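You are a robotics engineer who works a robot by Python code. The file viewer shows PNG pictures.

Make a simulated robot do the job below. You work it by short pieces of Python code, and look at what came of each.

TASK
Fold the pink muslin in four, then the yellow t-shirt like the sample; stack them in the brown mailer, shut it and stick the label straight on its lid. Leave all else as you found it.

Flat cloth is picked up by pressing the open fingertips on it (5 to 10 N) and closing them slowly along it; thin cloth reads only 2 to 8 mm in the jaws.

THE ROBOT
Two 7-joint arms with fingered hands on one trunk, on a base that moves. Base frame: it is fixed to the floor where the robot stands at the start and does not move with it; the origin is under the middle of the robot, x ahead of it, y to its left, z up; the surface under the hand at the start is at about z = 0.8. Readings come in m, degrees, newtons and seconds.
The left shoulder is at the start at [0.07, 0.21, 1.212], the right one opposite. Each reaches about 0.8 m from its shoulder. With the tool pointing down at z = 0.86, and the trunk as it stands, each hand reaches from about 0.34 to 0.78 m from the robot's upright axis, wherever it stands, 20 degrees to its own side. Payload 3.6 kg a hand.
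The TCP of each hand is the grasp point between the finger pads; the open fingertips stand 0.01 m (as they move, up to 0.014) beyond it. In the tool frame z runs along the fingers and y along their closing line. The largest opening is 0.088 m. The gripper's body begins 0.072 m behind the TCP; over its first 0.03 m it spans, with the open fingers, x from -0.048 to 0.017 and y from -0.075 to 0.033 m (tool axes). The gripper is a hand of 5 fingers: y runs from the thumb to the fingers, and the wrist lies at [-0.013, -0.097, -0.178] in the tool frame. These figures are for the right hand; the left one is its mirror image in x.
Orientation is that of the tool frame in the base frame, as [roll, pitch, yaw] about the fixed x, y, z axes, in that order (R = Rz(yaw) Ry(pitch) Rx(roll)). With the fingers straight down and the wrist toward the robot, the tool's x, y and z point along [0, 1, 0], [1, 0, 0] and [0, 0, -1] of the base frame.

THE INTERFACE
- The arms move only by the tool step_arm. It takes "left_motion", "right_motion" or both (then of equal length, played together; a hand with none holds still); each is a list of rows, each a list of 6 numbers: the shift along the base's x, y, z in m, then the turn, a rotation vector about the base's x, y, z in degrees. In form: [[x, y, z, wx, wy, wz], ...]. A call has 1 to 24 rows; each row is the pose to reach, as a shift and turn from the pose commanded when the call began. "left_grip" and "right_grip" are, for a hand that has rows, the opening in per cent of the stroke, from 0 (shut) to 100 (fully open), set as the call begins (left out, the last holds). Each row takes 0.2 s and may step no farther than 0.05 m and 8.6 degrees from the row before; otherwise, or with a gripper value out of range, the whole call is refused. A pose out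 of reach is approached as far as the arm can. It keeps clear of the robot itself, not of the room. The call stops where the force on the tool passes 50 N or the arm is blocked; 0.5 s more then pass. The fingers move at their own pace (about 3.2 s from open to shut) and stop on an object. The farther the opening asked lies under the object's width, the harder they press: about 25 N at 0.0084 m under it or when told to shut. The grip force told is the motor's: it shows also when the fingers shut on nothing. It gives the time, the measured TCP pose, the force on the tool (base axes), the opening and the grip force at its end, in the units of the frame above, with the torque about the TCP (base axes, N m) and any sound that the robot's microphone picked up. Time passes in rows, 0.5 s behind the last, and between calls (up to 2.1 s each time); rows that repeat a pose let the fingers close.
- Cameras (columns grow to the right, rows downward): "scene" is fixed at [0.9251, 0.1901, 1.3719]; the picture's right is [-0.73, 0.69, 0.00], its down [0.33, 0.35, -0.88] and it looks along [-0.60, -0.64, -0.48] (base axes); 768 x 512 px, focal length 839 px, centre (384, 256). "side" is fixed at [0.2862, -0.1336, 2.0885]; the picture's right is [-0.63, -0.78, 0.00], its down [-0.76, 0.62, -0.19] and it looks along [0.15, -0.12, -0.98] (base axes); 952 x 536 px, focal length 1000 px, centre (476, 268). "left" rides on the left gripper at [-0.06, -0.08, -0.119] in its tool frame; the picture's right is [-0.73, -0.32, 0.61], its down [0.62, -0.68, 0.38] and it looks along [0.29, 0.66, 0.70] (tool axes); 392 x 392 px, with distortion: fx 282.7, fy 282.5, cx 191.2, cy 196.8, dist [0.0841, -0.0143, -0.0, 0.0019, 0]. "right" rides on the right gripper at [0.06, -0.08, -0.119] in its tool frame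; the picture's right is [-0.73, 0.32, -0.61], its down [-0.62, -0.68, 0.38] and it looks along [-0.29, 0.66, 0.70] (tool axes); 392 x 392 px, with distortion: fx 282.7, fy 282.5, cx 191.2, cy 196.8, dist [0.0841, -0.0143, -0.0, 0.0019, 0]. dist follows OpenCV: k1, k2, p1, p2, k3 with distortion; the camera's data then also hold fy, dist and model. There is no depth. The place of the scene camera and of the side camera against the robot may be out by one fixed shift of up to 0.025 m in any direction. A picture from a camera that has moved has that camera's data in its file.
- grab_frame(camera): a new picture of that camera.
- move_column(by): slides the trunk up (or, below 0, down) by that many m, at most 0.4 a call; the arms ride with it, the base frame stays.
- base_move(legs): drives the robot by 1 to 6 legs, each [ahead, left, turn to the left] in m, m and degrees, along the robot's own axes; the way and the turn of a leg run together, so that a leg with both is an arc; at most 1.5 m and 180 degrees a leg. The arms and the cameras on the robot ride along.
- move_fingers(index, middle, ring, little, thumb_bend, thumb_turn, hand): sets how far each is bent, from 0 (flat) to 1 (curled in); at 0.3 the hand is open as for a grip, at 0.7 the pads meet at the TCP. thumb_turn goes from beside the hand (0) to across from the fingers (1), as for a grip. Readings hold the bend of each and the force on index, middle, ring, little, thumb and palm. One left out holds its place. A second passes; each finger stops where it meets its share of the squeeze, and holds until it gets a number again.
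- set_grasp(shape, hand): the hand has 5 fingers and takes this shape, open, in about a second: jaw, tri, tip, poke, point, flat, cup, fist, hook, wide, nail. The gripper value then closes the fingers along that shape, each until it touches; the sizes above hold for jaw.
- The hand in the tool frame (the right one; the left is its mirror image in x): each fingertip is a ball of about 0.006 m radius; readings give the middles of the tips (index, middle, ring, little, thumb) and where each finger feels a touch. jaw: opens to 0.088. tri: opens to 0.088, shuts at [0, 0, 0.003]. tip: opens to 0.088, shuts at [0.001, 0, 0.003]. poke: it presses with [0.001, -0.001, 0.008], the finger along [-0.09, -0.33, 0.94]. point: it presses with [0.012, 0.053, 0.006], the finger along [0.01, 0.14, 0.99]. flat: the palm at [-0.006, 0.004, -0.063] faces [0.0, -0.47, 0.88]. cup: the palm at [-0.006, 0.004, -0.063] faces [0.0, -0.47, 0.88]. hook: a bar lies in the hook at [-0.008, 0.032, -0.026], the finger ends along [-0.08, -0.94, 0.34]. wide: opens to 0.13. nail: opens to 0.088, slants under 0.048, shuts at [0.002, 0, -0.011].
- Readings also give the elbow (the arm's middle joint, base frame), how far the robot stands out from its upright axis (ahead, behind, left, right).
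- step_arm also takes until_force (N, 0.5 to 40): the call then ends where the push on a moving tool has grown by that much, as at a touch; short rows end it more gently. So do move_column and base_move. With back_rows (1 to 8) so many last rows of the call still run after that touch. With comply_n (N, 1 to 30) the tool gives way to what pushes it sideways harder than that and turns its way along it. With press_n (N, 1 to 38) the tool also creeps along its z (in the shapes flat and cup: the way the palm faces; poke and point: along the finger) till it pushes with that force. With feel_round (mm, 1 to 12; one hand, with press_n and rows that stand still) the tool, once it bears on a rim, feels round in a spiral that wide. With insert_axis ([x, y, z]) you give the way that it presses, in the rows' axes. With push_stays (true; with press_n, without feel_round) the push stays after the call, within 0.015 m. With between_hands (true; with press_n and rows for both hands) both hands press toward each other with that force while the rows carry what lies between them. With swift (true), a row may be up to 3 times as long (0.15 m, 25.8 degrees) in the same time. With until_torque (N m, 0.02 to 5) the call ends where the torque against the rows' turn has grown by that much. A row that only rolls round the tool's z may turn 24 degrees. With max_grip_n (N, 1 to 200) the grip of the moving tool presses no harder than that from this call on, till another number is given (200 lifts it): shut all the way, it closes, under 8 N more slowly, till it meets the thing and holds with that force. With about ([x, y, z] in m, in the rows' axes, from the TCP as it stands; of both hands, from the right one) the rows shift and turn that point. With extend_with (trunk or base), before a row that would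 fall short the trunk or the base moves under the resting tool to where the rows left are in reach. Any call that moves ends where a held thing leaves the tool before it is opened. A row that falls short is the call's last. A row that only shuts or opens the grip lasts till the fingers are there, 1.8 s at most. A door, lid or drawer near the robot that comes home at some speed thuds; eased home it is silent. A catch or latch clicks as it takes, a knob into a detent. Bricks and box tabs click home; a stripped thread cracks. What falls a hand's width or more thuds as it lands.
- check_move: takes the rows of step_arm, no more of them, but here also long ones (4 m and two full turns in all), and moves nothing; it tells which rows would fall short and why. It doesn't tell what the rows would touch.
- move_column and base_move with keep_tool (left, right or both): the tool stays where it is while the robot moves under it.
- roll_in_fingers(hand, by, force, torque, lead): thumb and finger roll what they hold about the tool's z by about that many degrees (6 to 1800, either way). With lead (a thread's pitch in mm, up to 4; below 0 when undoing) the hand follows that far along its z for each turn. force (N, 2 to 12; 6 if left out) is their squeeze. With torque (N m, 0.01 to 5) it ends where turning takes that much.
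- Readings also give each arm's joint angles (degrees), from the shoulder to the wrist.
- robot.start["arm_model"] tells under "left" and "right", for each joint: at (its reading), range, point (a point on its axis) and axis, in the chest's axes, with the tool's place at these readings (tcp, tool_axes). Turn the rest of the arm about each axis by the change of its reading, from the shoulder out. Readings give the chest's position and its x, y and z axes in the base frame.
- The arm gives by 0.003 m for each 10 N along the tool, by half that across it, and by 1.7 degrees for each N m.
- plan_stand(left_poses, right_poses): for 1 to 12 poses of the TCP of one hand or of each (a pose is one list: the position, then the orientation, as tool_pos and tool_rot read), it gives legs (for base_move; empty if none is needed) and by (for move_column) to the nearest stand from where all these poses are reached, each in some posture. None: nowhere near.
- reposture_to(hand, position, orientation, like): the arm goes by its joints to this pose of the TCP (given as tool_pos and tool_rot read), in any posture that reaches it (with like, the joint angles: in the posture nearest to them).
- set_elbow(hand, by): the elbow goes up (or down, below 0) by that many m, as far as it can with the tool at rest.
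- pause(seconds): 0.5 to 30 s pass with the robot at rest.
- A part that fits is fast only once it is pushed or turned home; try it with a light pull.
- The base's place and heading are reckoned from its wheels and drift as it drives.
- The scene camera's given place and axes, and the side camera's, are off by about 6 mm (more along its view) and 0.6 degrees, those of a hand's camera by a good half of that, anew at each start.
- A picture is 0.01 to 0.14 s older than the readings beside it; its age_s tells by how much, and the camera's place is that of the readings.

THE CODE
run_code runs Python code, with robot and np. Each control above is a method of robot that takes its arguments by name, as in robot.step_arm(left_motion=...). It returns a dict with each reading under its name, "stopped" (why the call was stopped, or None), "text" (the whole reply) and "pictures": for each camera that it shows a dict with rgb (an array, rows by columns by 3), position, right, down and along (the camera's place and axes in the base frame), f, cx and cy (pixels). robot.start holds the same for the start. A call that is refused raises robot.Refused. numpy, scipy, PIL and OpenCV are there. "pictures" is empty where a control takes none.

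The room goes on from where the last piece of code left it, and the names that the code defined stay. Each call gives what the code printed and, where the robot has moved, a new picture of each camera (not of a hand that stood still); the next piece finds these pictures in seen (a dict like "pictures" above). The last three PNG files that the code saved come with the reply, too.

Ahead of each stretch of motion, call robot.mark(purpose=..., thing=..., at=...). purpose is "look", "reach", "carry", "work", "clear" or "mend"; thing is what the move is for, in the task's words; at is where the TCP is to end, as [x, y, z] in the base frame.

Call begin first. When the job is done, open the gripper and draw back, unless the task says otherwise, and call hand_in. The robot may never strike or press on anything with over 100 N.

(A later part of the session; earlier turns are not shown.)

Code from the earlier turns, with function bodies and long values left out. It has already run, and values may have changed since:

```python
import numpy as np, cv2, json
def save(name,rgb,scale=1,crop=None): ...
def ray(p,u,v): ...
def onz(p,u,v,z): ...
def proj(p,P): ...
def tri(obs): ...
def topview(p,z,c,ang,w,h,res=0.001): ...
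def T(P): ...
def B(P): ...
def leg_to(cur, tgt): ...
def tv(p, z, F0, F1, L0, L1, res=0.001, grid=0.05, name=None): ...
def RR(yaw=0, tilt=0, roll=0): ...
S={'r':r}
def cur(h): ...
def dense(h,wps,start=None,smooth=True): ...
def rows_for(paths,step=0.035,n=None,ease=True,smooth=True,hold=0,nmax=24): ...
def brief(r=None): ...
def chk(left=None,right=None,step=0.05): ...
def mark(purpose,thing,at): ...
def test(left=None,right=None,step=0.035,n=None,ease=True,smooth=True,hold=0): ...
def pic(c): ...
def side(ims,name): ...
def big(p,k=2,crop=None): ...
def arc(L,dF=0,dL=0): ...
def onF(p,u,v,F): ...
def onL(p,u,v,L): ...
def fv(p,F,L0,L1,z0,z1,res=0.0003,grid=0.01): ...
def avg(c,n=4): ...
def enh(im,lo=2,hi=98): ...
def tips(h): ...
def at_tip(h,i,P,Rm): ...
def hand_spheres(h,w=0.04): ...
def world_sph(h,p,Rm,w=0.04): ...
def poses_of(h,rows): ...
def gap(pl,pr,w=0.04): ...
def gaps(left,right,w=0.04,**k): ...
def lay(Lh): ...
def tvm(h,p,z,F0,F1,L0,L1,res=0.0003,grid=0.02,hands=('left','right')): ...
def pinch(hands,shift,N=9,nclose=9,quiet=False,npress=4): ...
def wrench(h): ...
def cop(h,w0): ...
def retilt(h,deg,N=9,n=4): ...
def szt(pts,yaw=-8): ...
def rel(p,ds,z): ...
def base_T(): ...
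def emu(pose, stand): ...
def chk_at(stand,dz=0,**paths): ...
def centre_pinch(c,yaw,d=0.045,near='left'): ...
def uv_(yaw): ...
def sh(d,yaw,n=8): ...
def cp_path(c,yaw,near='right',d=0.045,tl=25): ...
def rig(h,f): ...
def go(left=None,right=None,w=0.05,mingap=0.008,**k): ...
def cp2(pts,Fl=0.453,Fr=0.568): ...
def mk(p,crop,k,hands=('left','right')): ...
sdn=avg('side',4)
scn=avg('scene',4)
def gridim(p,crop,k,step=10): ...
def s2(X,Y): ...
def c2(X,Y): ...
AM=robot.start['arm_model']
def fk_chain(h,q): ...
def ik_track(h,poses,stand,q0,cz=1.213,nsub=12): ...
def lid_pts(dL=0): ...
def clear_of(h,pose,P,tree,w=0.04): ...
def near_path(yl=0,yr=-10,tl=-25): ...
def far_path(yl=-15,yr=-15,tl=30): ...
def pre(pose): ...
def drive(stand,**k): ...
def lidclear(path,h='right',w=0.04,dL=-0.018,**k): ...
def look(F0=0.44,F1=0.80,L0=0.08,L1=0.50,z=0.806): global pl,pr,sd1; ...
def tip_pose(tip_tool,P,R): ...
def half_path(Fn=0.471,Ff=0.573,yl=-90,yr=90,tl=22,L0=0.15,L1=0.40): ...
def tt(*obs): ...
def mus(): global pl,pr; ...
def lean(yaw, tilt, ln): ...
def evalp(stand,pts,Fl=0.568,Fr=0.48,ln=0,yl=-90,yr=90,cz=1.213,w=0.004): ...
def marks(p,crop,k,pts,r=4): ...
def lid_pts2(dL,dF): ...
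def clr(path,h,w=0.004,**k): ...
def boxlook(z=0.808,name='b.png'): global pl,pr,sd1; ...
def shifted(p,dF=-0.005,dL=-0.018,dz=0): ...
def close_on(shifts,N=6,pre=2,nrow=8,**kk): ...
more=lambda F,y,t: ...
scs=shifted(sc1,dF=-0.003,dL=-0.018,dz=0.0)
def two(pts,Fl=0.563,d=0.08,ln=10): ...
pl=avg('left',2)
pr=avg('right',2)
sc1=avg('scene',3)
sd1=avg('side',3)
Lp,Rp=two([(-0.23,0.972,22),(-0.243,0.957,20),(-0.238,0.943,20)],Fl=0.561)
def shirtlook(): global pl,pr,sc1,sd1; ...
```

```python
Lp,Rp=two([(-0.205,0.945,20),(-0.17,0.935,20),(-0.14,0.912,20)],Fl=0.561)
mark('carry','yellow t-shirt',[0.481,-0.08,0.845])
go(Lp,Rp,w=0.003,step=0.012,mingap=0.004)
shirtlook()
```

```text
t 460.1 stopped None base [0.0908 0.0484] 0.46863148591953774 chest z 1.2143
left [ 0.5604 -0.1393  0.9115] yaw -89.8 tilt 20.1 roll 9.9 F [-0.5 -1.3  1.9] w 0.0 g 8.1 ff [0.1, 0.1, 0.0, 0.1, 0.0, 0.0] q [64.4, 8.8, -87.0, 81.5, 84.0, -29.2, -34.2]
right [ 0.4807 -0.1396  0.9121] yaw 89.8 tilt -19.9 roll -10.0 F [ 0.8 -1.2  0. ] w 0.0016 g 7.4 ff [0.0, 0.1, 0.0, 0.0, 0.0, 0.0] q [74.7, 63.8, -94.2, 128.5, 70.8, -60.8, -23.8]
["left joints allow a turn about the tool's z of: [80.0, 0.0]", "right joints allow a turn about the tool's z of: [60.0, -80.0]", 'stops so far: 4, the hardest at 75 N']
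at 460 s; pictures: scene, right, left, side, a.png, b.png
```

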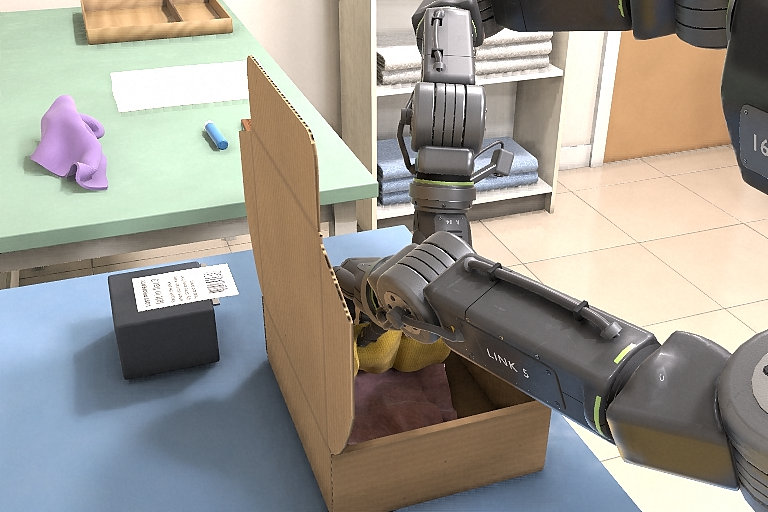

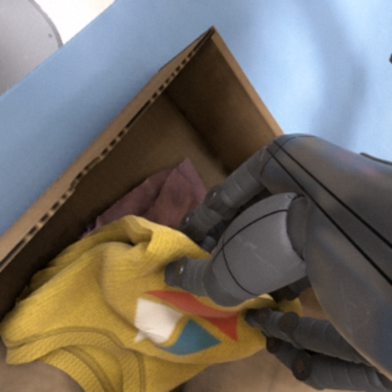

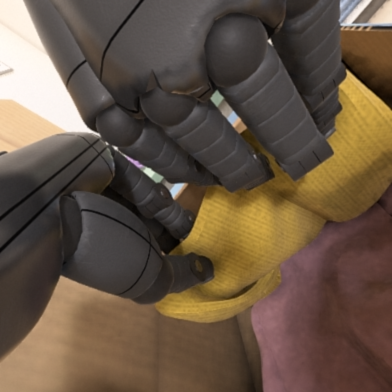

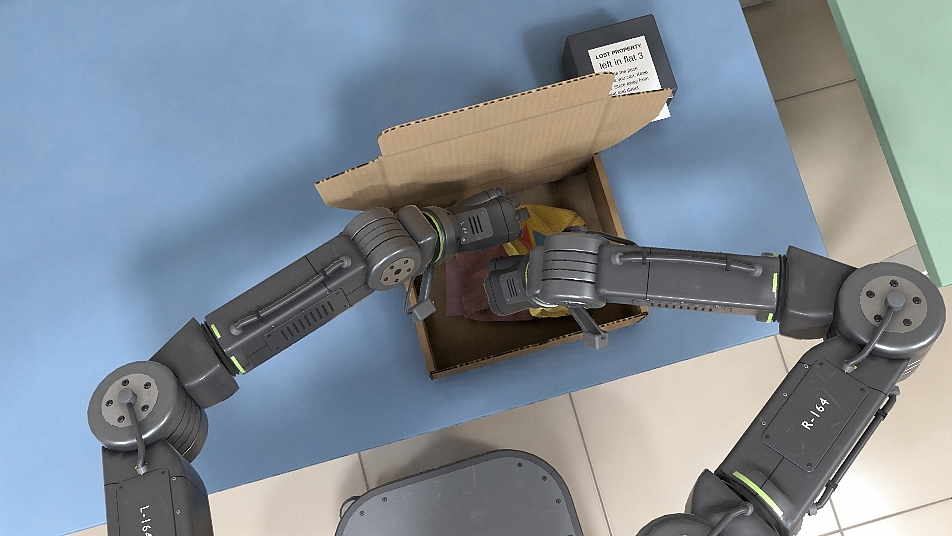

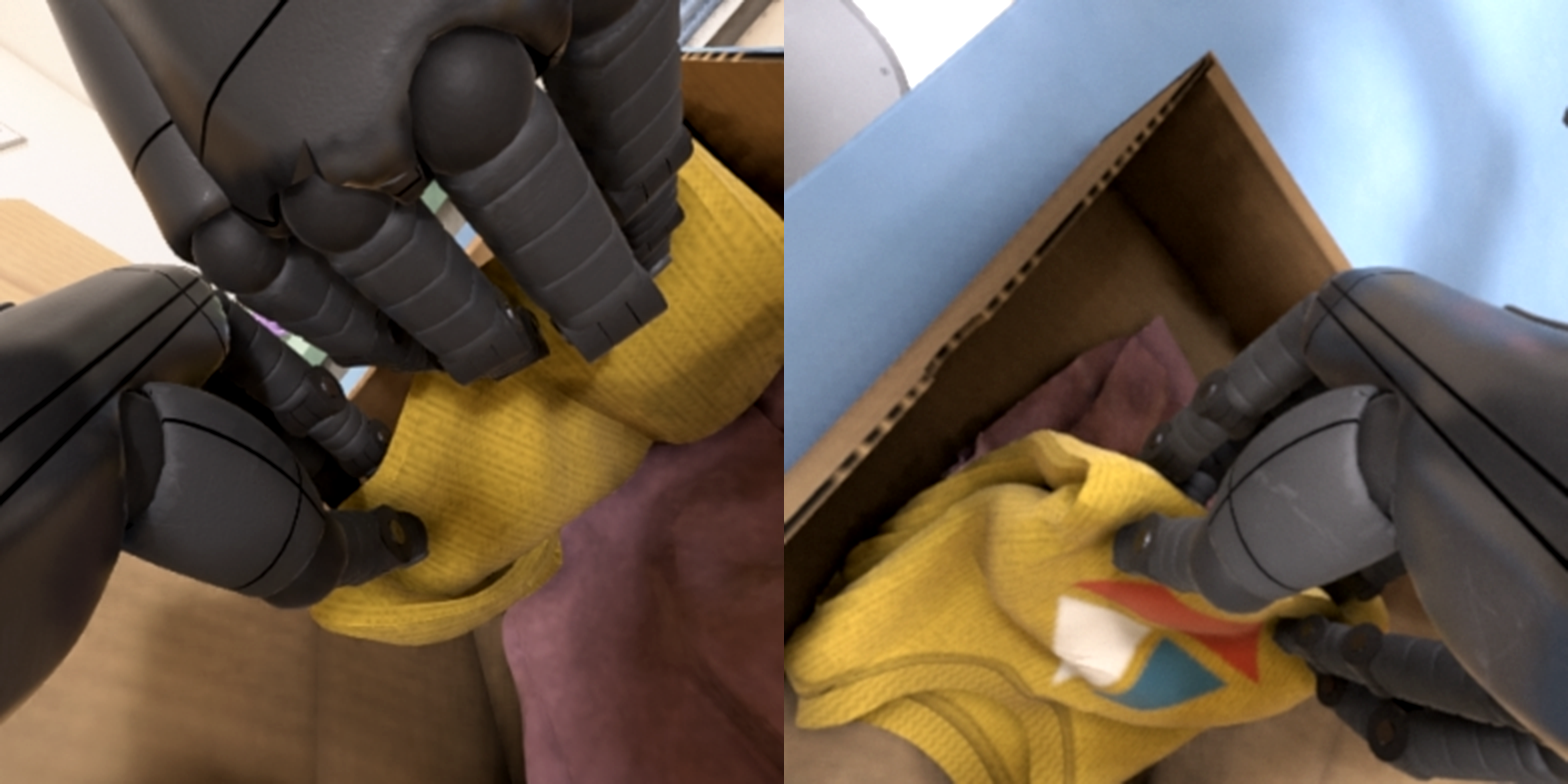

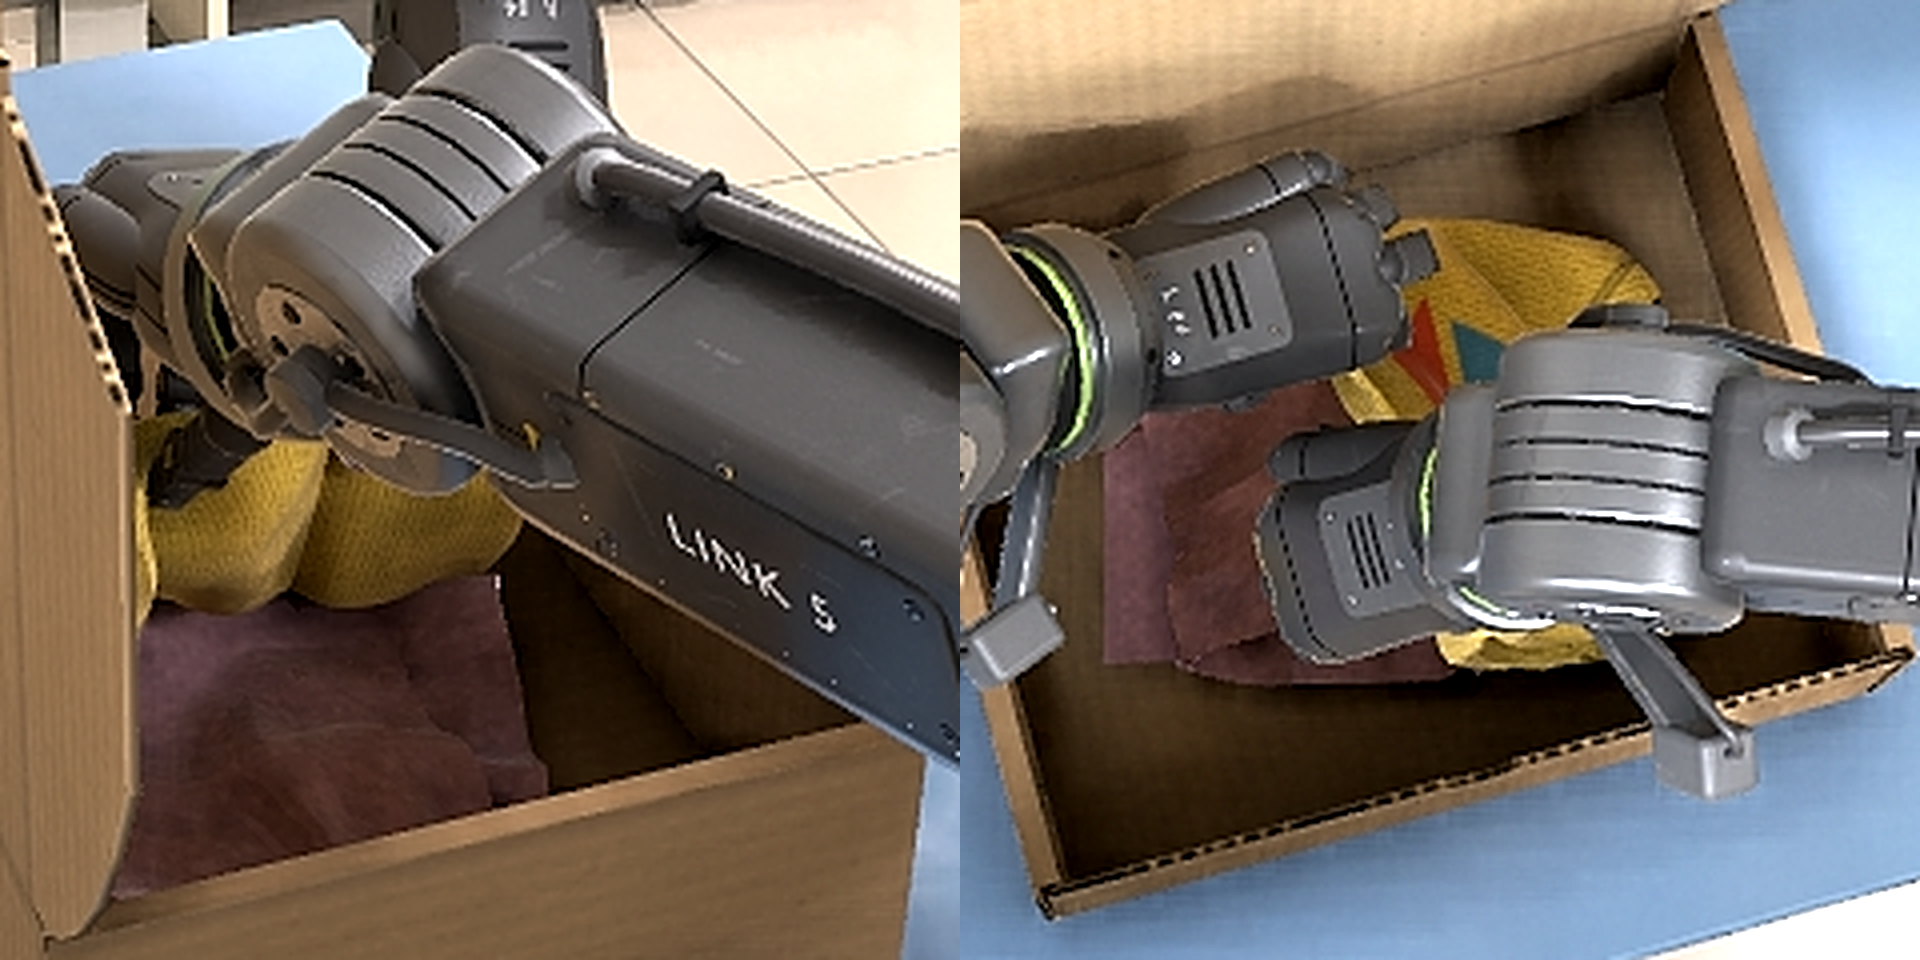

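```python
for z in (0.812,0.822):
    print(z,[np.round(T(onz(pr,u,v,z))[:2],3) for u,v in [(1,335),(7,363),(82,390),(18,300),(30,275)]], [np.round(T(onz(shifted(sd1),u,v,z))[:2],3) for u,v in [(584,223),(575,212),(535,205),(532,316),(571,315)]])
Lp,Rp=two([(-0.115,0.882,17),(-0.097,0.856,12),(-0.09,0.842,8)],Fl=0.561)
print(clr(Lp,'left',step=0.015)); print(clr(Rp,'right',step=0.015))
```

```text
0.812 [array([ 0.46 , -0.233]), array([ 0.475, -0.245]), array([ 0.534, -0.243]), array([ 0.454, -0.212]), array([ 0.45 , -0.196])] [array([ 0.565, -0.245]), array([ 0.583, -0.238]), array([ 0.606, -0.19 ]), array([ 0.466, -0.145]), array([ 0.453, -0.194])]
0.822 [array([ 0.458, -0.231]), array([ 0.472, -0.242]), array([ 0.528, -0.24 ]), array([ 0.452, -0.21 ]), array([ 0.447, -0.195])] [array([ 0.563, -0.244]), array([ 0.581, -0.237]), array([ 0.604, -0.189]), array([ 0.464, -0.144]), array([ 0.452, -0.193])]
[[0.021 0.021 0.022 0.022 0.023 0.024 0.025 0.025]
 [0.032 0.032 0.032 0.033 0.034 0.035 0.035 0.036]]
[[0.052 0.049 0.047 0.044 0.042 0.037 0.035 0.034]
 [0.123 0.122 0.122 0.122 0.122 0.117 0.107 0.102]]
at 460 s; pictures: none, as the robot has not moved
```

```python
Lp,Rp=two([(-0.122,0.885,19),(-0.111,0.858,17),(-0.107,0.841,15)],Fl=0.561)
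Lr,Rr=two([(-0.10,0.843,12),(-0.086,0.847,4)],Fl=0.561)
Lu,Ru=two([(-0.08,0.865,0),(-0.085,0.915,-3)],Fl=0.559)
print(clr(Lp+Lr+Lu,'left',w=0.05,step=0.015)); print(clr(Lp+Lr+Lu and Rp+Rr+Ru,'right',w=0.05,step=0.015))
mark('carry','yellow t-shirt',Rp[-1][0])
go(Lp,Rp,w=0.003,step=0.012,mingap=0.004)
mark('clear','yellow t-shirt',Ru[-1][0])
go(Lr,Rr,w=0.05,n=7,ease=False,mingap=0.004,left_grip=55,right_grip=55,quiet=True)
go(Lu,Ru,w=0.05,step=0.02,mingap=0.004)
shirtlook()
```

```text
[[0.021 0.021 0.021 0.021 0.022 0.022 0.022 0.024 0.025 0.026 0.024 0.022
  0.025 0.026 0.029 0.029 0.029 0.029]
 [0.031 0.032 0.031 0.032 0.032 0.032 0.033 0.034 0.035 0.036 0.037 0.038
  0.04  0.041 0.041 0.041 0.042 0.043]]
[[0.052 0.05  0.048 0.045 0.043 0.037 0.033 0.034 0.034 0.031 0.029 0.026
  0.024 0.026 0.029 0.034 0.039 0.043]
 [0.123 0.123 0.122 0.122 0.122 0.122 0.108 0.108 0.106 0.105 0.103 0.104
  0.113 0.12  0.12  0.12  0.12  0.12 ]]
t 462.3 stopped None base [0.0908 0.0484] 0.46863148591953774 chest z 1.2138
left [ 0.5613 -0.1075  0.8418] yaw -90.2 tilt 15.4 roll 10.1 F [-0.5 -1.1  2.2] w 0.0 g 8.0 ff [0.0, 0.0, 0.0, 0.1, 0.0, 0.1] q [60.1, 10.3, -90.5, 77.2, 84.7, -27.6, -40.8]
right [ 0.4809 -0.107   0.8408] yaw 90.1 tilt -15.2 roll -9.9 F [ 0.3 -1.2  0.5] w 0.0016 g 8.0 ff [0.0, 0.1, 0.1, 0.0, 0.0, 0.0] q [65.3, 57.5, -96.9, 121.1, 62.2, -50.2, -22.8]
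["left joints allow a turn about the tool's z of: [80.0, 0.0]", "right joints allow a turn about the tool's z of: [70.0, -80.0]", 'stops so far: 4, the hardest at 75 N']
t 465.9 stopped None base [0.0908 0.0484] 0.46863148591953774 chest z 1.2138
left [ 0.5587 -0.0851  0.9146] yaw -90.2 tilt -3.3 roll 10.0 F [-0.2 -0.2  0.3] w 0.0483 g 0.1 ff [0.0, 0.0, 0.1, 0.0, 0.1, 0.1] q [75.7, 8.7, -93.4, 87.0, 73.3, -48.8, -12.9]
right [ 0.479  -0.0851  0.9147] yaw 90.5 tilt 3.3 roll -10.2 F [-2.  -0.5  0.5] w 0.0486 g 0.1 ff [0.1, 0.0, 0.0, 0.1, 0.0, 0.1] q [69.2, 66.3, -92.4, 125.4, 88.0, -38.9, -42.3]
["left joints allow a turn about the tool's z of: [70.0, -80.0]", "right joints allow a turn about the tool's z of: [80.0, -80.0]", 'stops so far: 4, the hardest at 75 N']
at 466 s; pictures: scene, right, left, side, a.png, b.png
```

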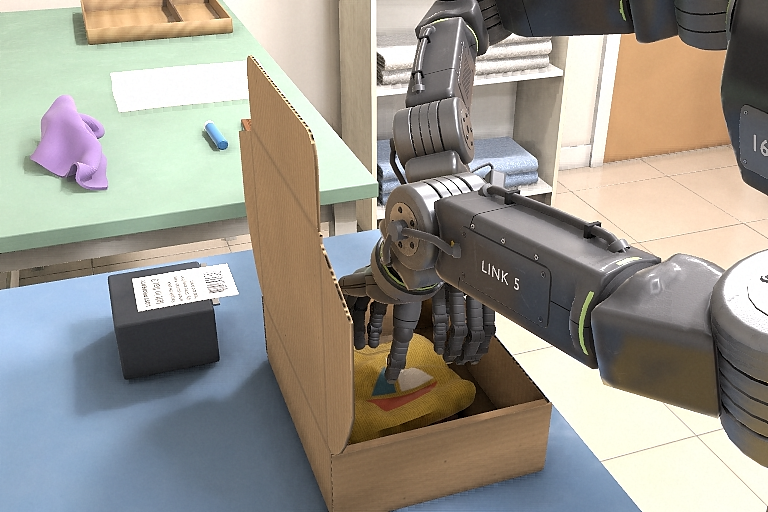

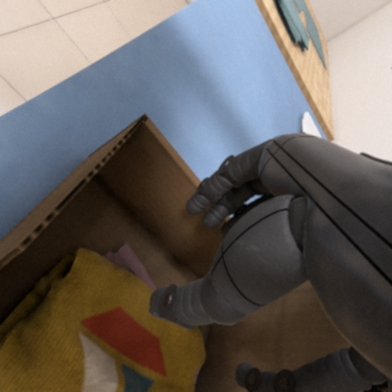

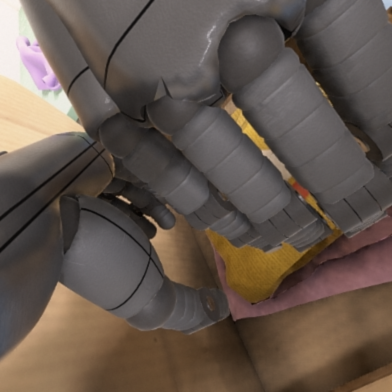

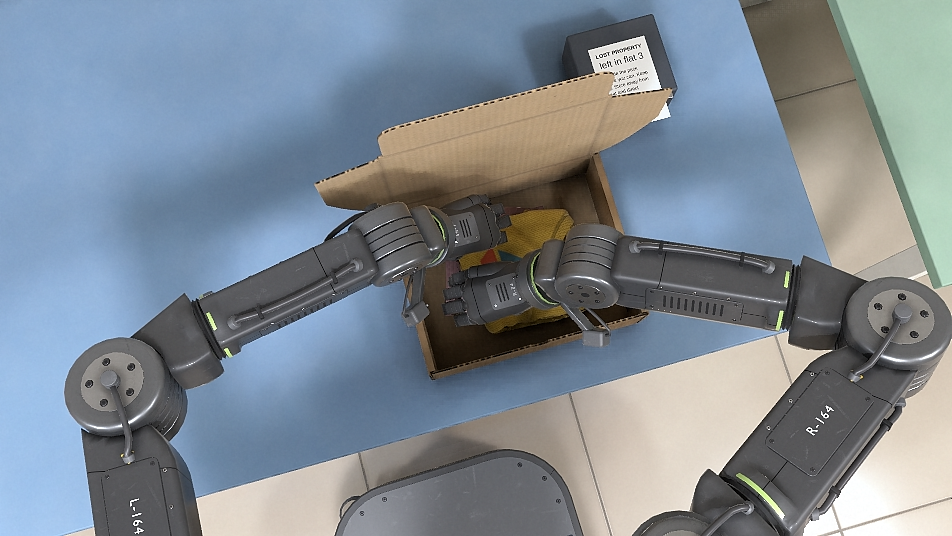

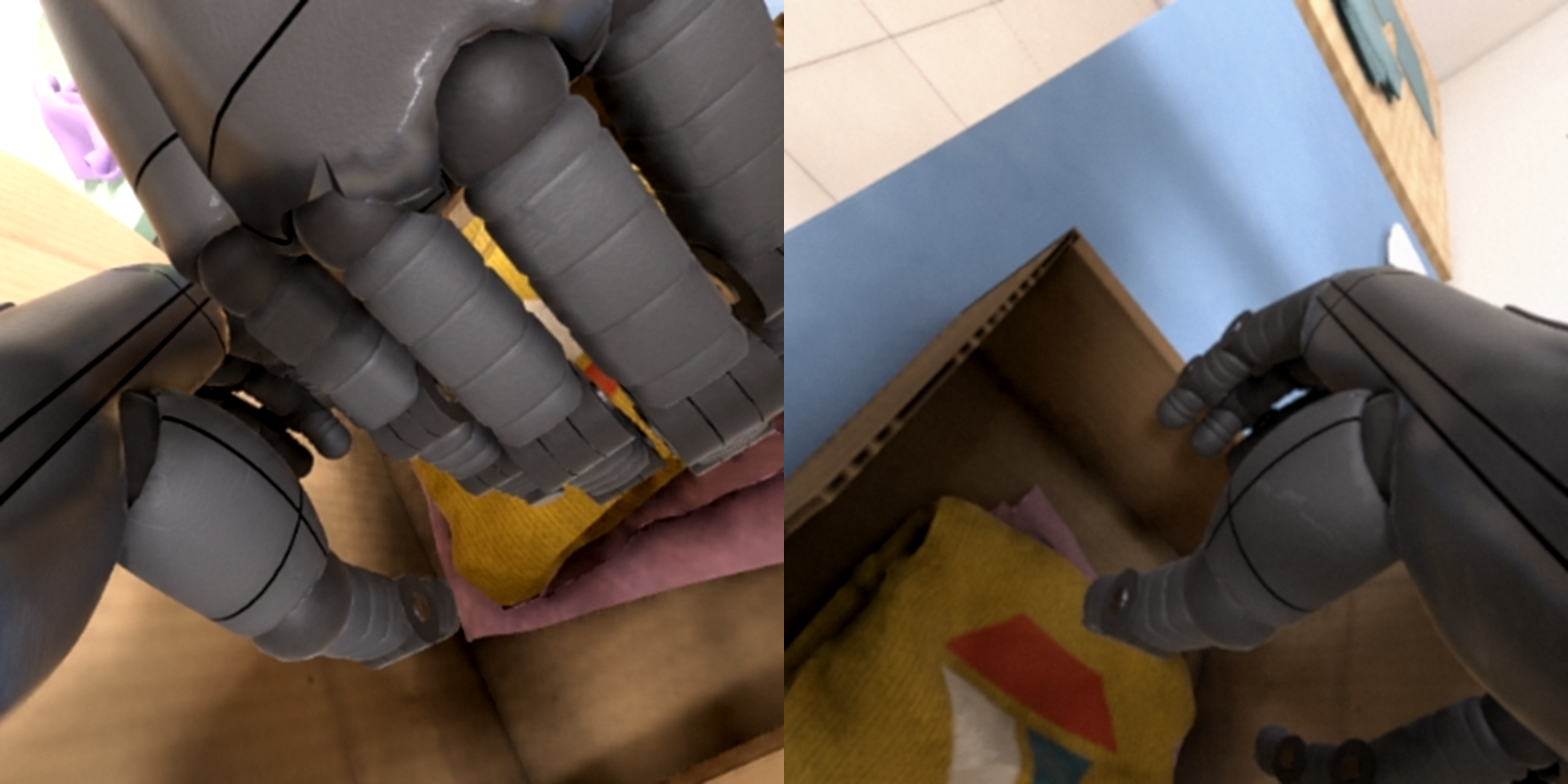

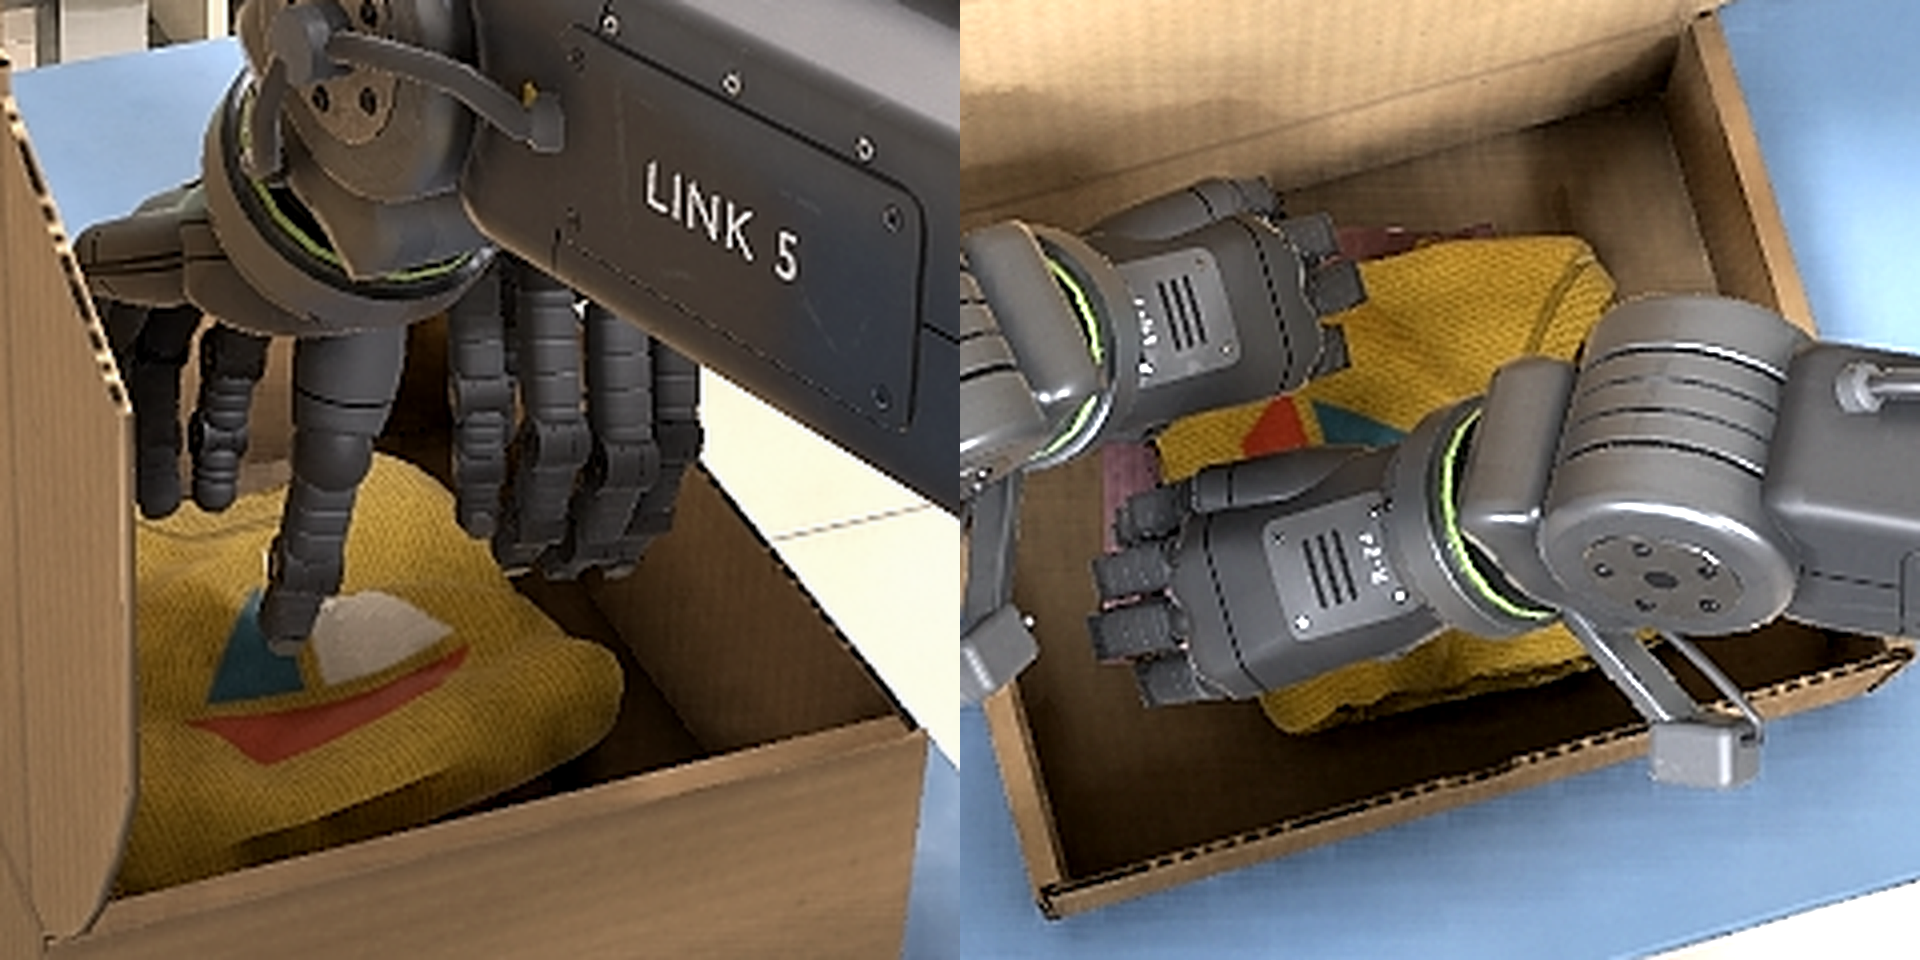

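```python
side([enh(big(scn,3,(225,40,400,500))),enh(big(sdn,2.6,(300,50,700,400)))],'a.png')
a_t=np.array([0,0.882,0.471]); n_t=np.array([0,-0.471,0.882])
def Rflat(a,n):
    a=np.array(a,float); a/=np.linalg.norm(a); n=np.array(n,float); n-=a*(n@a); n/=np.linalg.norm(n)
    W=np.stack([np.cross(a,n),a,n],1); Tl=np.stack([np.cross(a_t,n_t),a_t,n_t],1)
    M=W@Tl.T; U,_,V=np.linalg.svd(M); return U@V
def Rside(h,beta,pitch=0):
    s=1 if h=='right' else -1; b=np.radians(beta); p=np.radians(pitch)
    return Rflat([np.cos(b)*np.cos(p),s*np.sin(b)*np.cos(p),-np.sin(p)],[-np.sin(b),s*np.cos(b),0])
HF,HZ,CL,CR=0.629,0.886,-0.013,-0.263
tipF={'right':np.array([-0.009,0.089,-0.018]),'left':np.array([0.009,0.089,-0.018])}
st=(0.09,-0.14,0)
for pitch in (0,20):
  for beta in (45,35):
    P={}
    for h,c,o in (('left',CL,1),('right',CR,-1)):
        P[h]=[tip_pose(tipF[h],[HF+dF,c+o*out,1.03],Rside(h,b,pitch)) for dF,out,b in [(-0.06,0.14,beta),(0.02,0.10,beta),(0.022,0.06,beta),(-0.03,0.04,30),(-0.045,-0.02,20)]]
    print(pitch,beta,chk_at(st,**P))
    for h,q in (('left',S['r']['left_joint angles']),('right',S['r']['right_joint angles'])):
        o=ik_track(h,P[h],st,q); print('  ',h,[np.round(x[0]) for x in (o[2],o[4])],np.round(o[2][1][3],2),max(x[2] for x in o))
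print(AM['left']['range'])
```

```text
0 45 ['every row is in reach']
   left [array([ 15.,  57., -24.,  97., 149., -51.,  -2.]), array([  1.,  59., -36., 135., 144.,  10.,  -9.])] [0.24 0.32 1.05] 9.152925305945026e-05
   right [array([ 21.,  62., -34.,  97., 159., -49.,  -9.]), array([ -1.,  57., -33., 135., 155.,   9., -22.])] [ 0.24 -0.61  1.07] 0.0918938768249039
0 35 ['every row is in reach']
   left [array([ 11.,  63., -27., 107., 158., -33., -10.]), array([ -1.,  57., -33., 135., 155.,   9., -21.])] [0.22 0.34 1.07] 0.12816970335004596
   right [array([ 10.,  63., -27., 107., 158., -33., -10.]), array([ -1.,  57., -33., 135., 155.,   9., -21.])] [ 0.22 -0.61  1.07] 0.12462177585381082
20 45 ['every row is in reach']
   left [array([ 73.,  74., -88., 103., 160., -40.,   9.]), array([ 114.,   62., -145.,  142.,  148.,   32.,   34.])] [0.27 0.36 1.18] 0.01048906215849978
   right [array([ 72.,  74., -88., 103., 160., -40.,   9.]), array([ 113.,   63., -144.,  142.,  149.,   32.,   33.])] [ 0.27 -0.64  1.18] 0.008339211095038148
20 35 ['every row is in reach']
   left [array([ 74.,  78., -92., 113., 158., -24.,  14.]), array([ 114.,   63., -144.,  142.,  149.,   32.,   33.])] [0.25 0.37 1.19] 0.0008480951060155297
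   right [array([ 73.,  78., -91., 113., 158., -24.,  14.]), array([ 113.,   63., -143.,  142.,  149.,   32.,   32.])] [ 0.25 -0.64  1.19] 0.0005628937280579813
[[-66.0, 170.0], [-23.0, 147.0], [-147.0, 147.0], [2.0, 144.0], [-164.0, 164.0], [-81.0, 81.0], [-172.0, 172.0]]
at 466 s; pictures: scene, side, a.png
```

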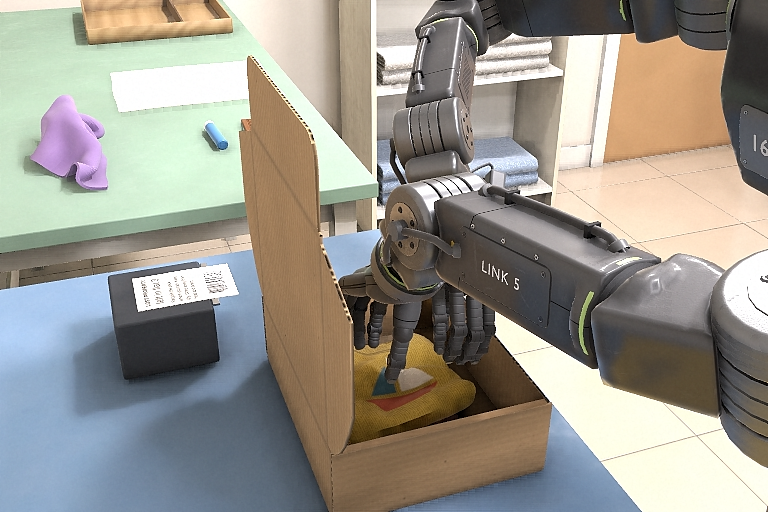

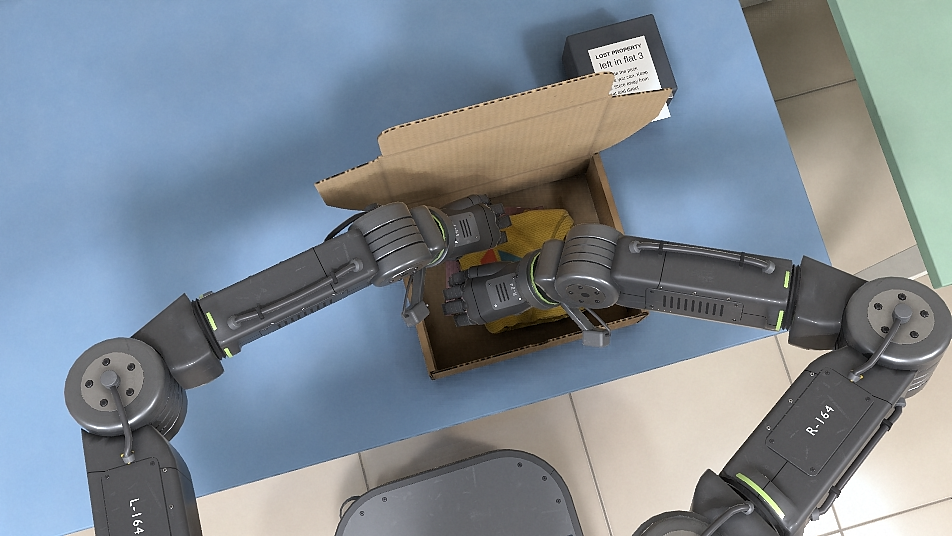

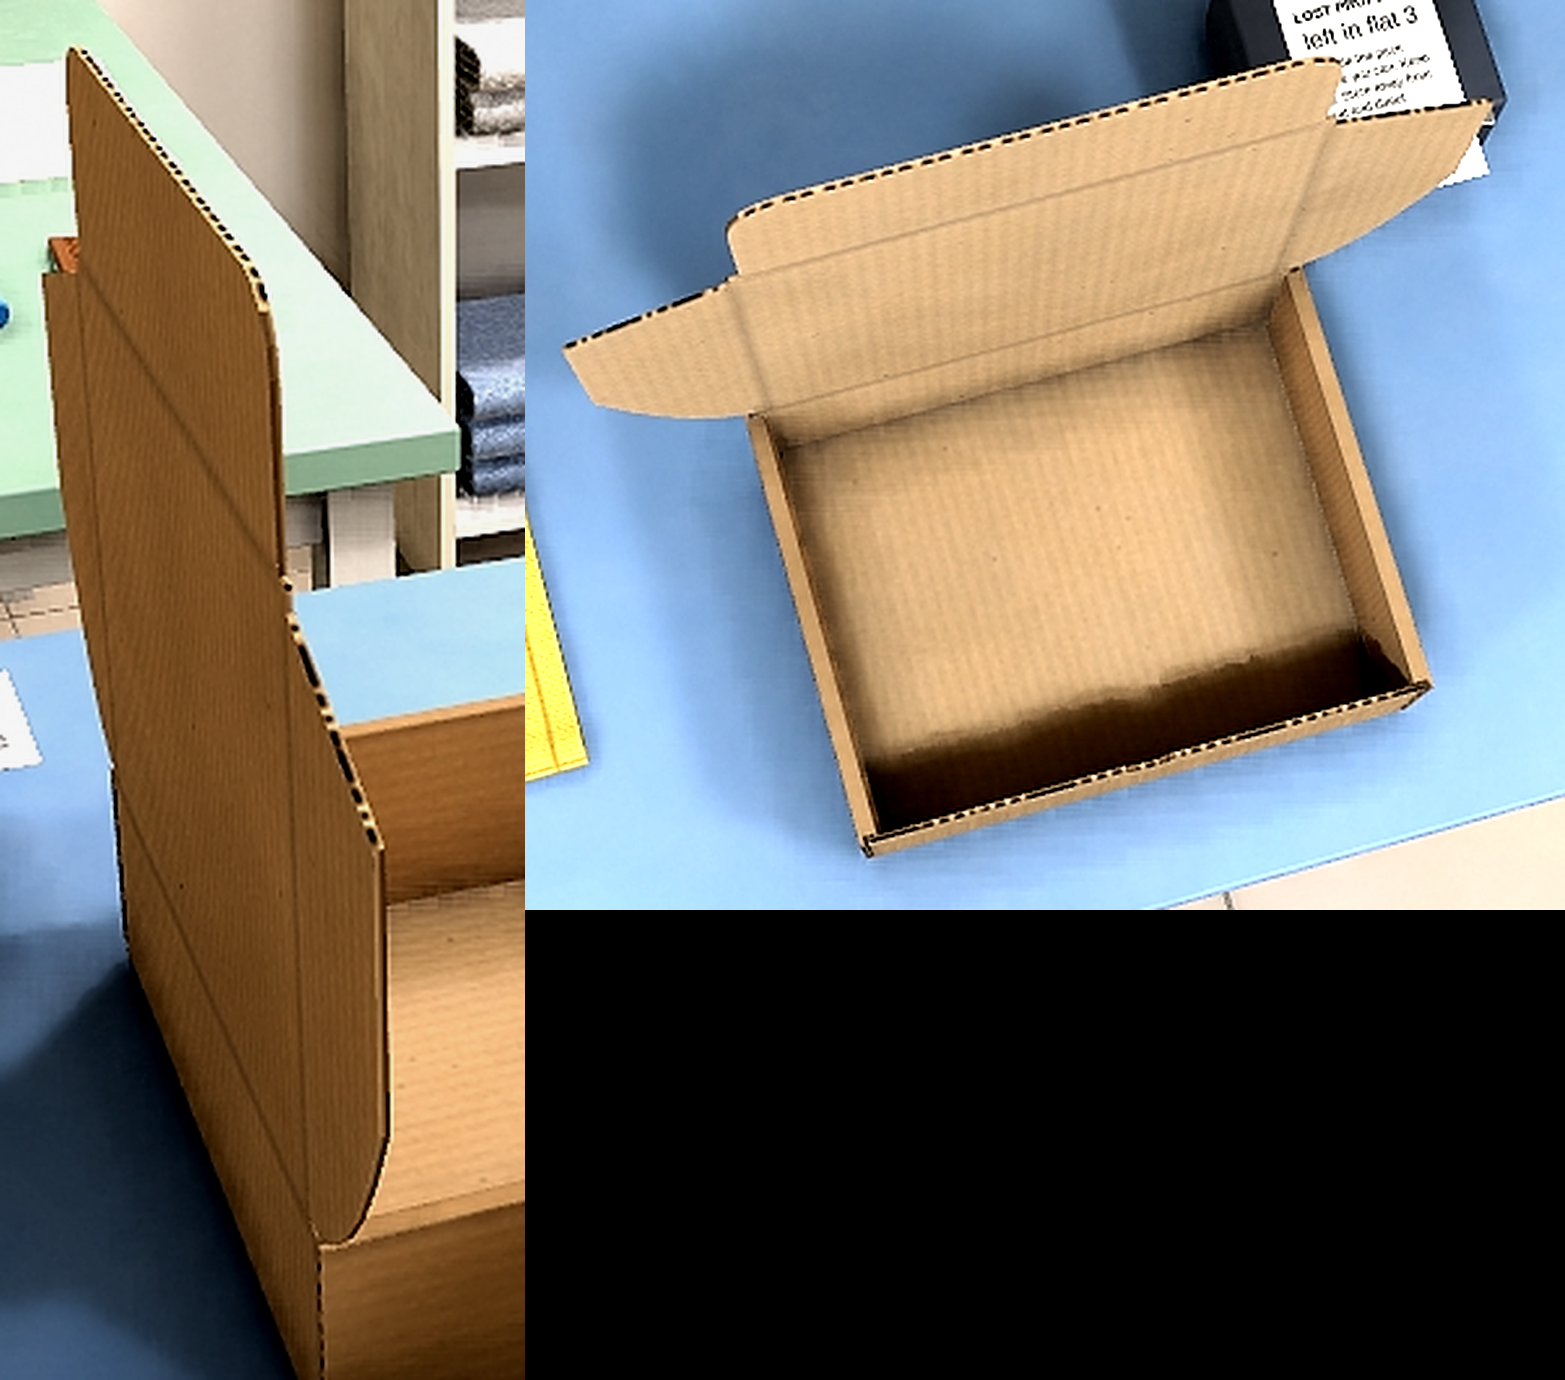

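```python
Lp=[([0.553,-0.05,0.955],lean(-88,0,10)),([0.545,0.10,0.99],lean(-70,10,14))]
Rp=[([0.478,-0.12,0.955],lean(88,0,10)),([0.50,-0.29,0.99],lean(70,10,14))]
print(clr(Lp,'left',w=0.05).min(1),clr(Rp,'right',w=0.05).min(1),min(gaps(Lp,Rp,w=0.05)))
mark('clear','yellow t-shirt',Rp[-1][0])
go(Lp,Rp,w=0.05,mingap=0.004)
sd1=avg('side',5); sc1=avg('scene',5); pr=avg('right',3); pl=avg('left',3)
tv(shifted(sd1),0.825,0.41,0.65,-0.29,0.01,0.0003,grid=0.02,name='b.png')
enh(big(sc1,5,(330,280,560,470))).save('c.png')
```

```text
[0.031 0.047] [0.058 0.121] 0.012
t 468.5 stopped None base [0.0908 0.0484] 0.46863148591953774 chest z 1.2137
left [0.545  0.1    0.9904] yaw -69.1 tilt 15.0 roll 13.2 F [ 0.6 -0.7  1.7] w 0.0483 g 0.0 ff [0.0, 0.0, 0.0, 0.0, 0.0, 0.0] q [71.6, 52.9, -84.6, 125.0, 59.1, -37.3, 4.2]
right [ 0.4997 -0.2901  0.9903] yaw 69.3 tilt 14.7 roll -13.2 F [-1.3  0.1  1. ] w 0.0486 g 0.1 ff [0.1, 0.0, 0.0, 0.0, 0.1, 0.0] q [70.4, 97.3, -86.7, 113.5, 137.5, -42.6, -88.1]
["left joints allow a turn about the tool's z of: [200.0, -60.0]", "right joints allow a turn about the tool's z of: [30.0, -60.0]", 'stops so far: 4, the hardest at 75 N']
at 469 s; pictures: scene, right, left, side, b.png, c.png
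```

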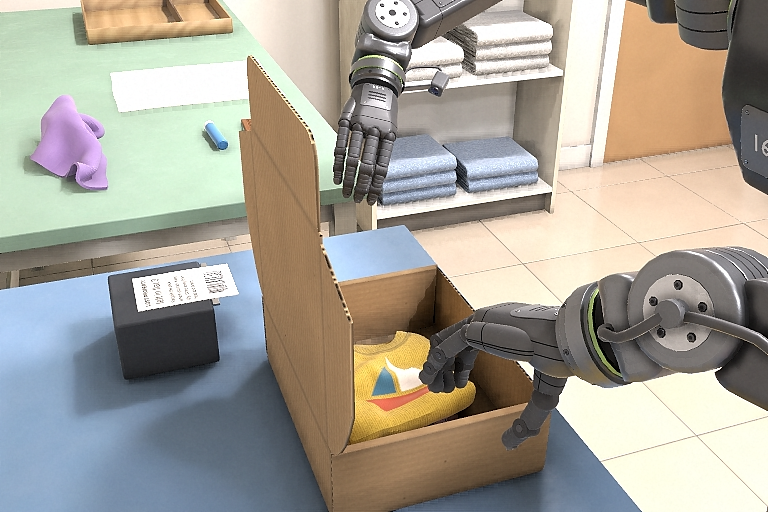

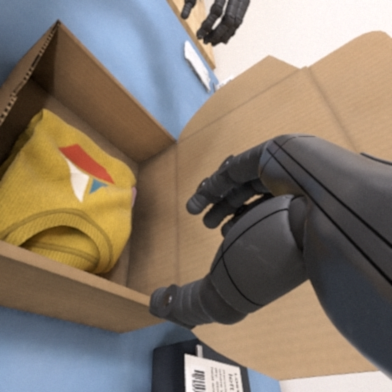

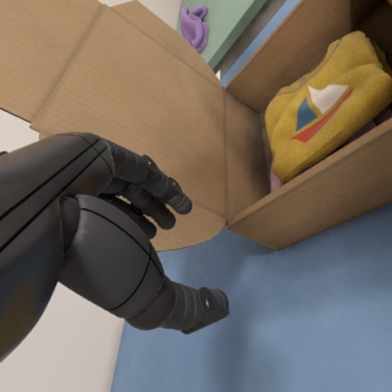

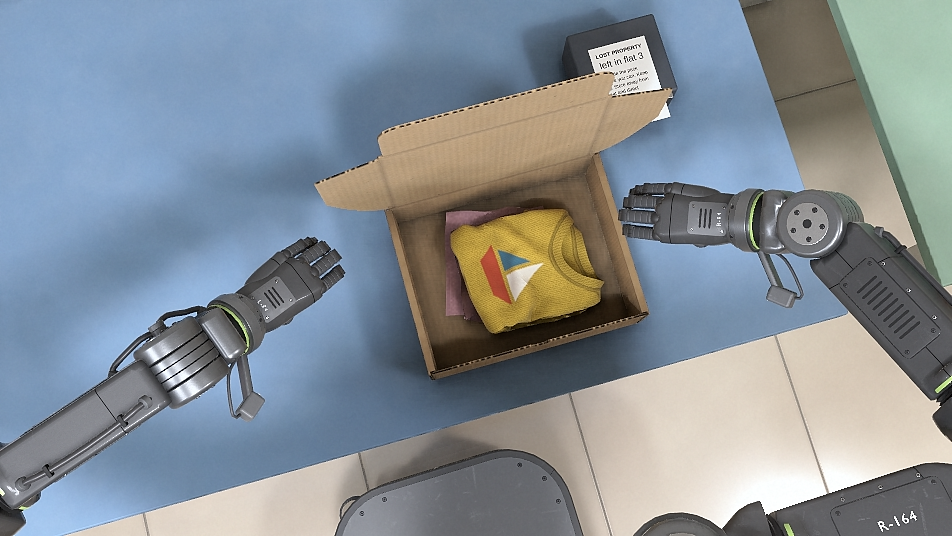

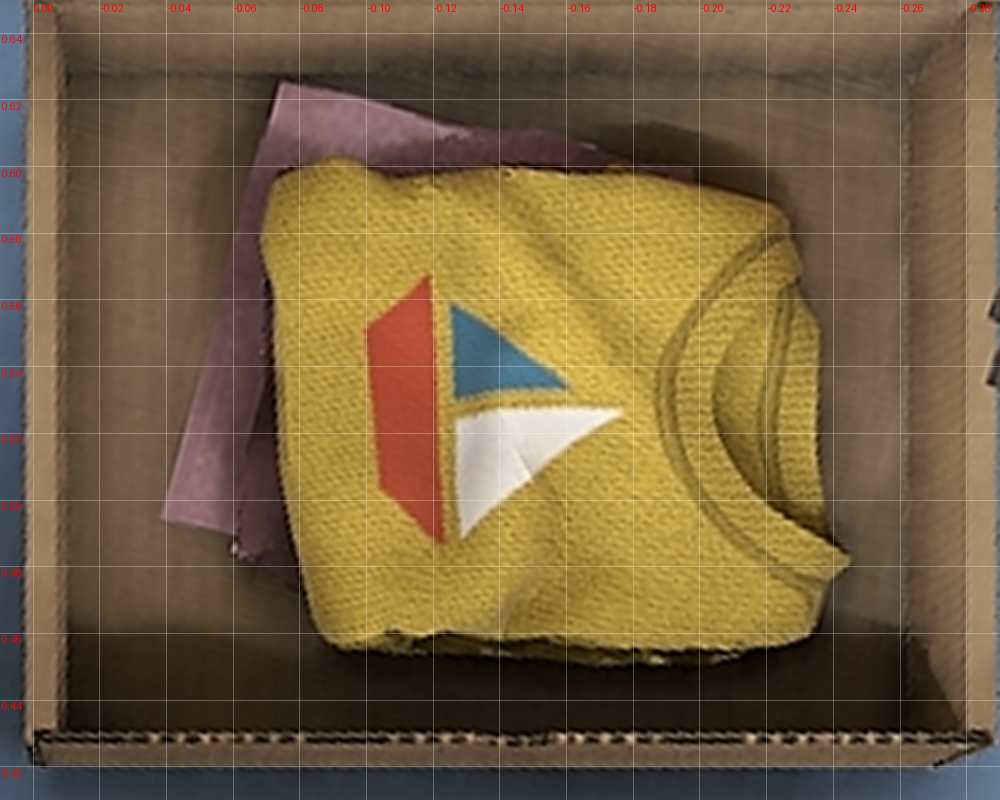

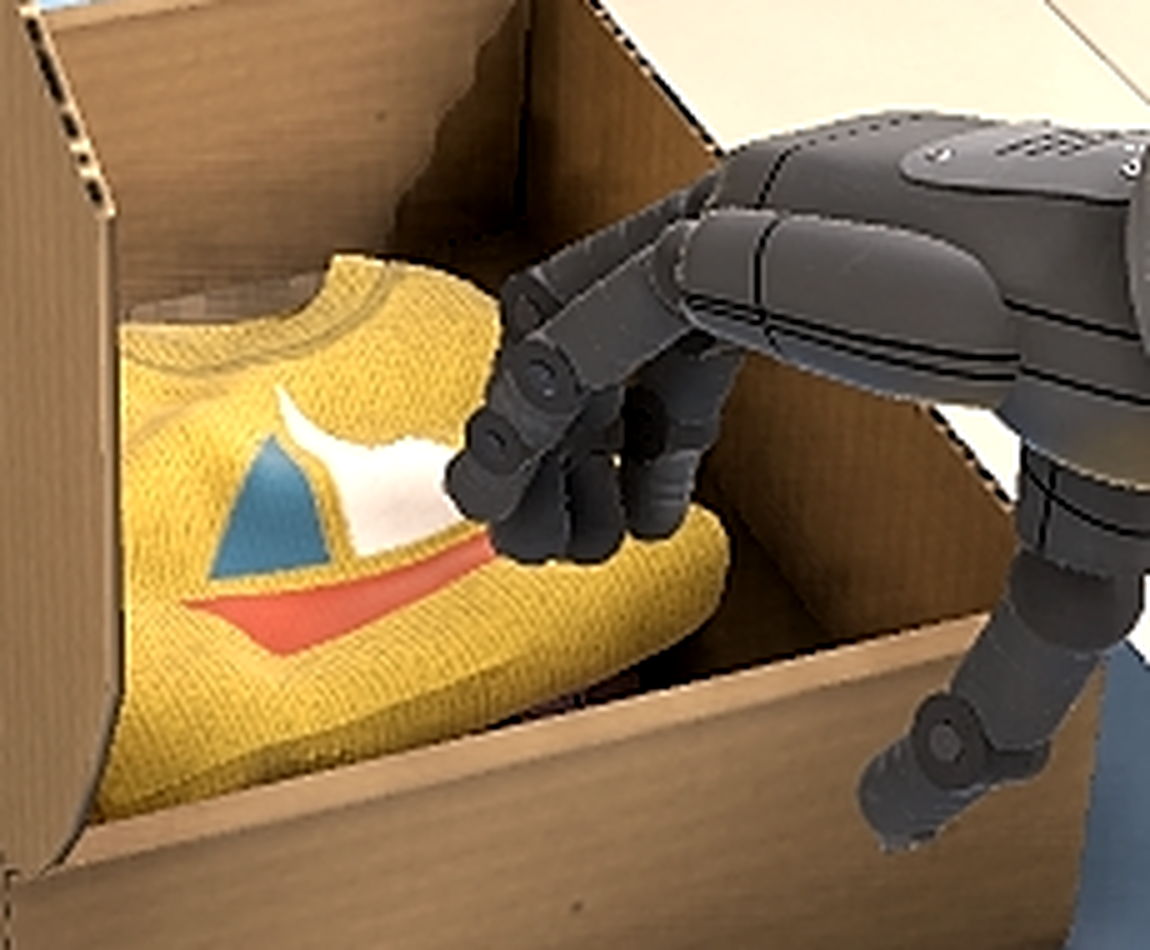

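```python
side([enh(gridim(pr,(0,90,150,290),5)),enh(gridim(pl,(255,20,392,200),5.5))],'a.png')
side([enh(gridim(sd1,(440,195,620,345),6))],'b.png')
```

```text
at 469 s; pictures: a.png, b.png
```

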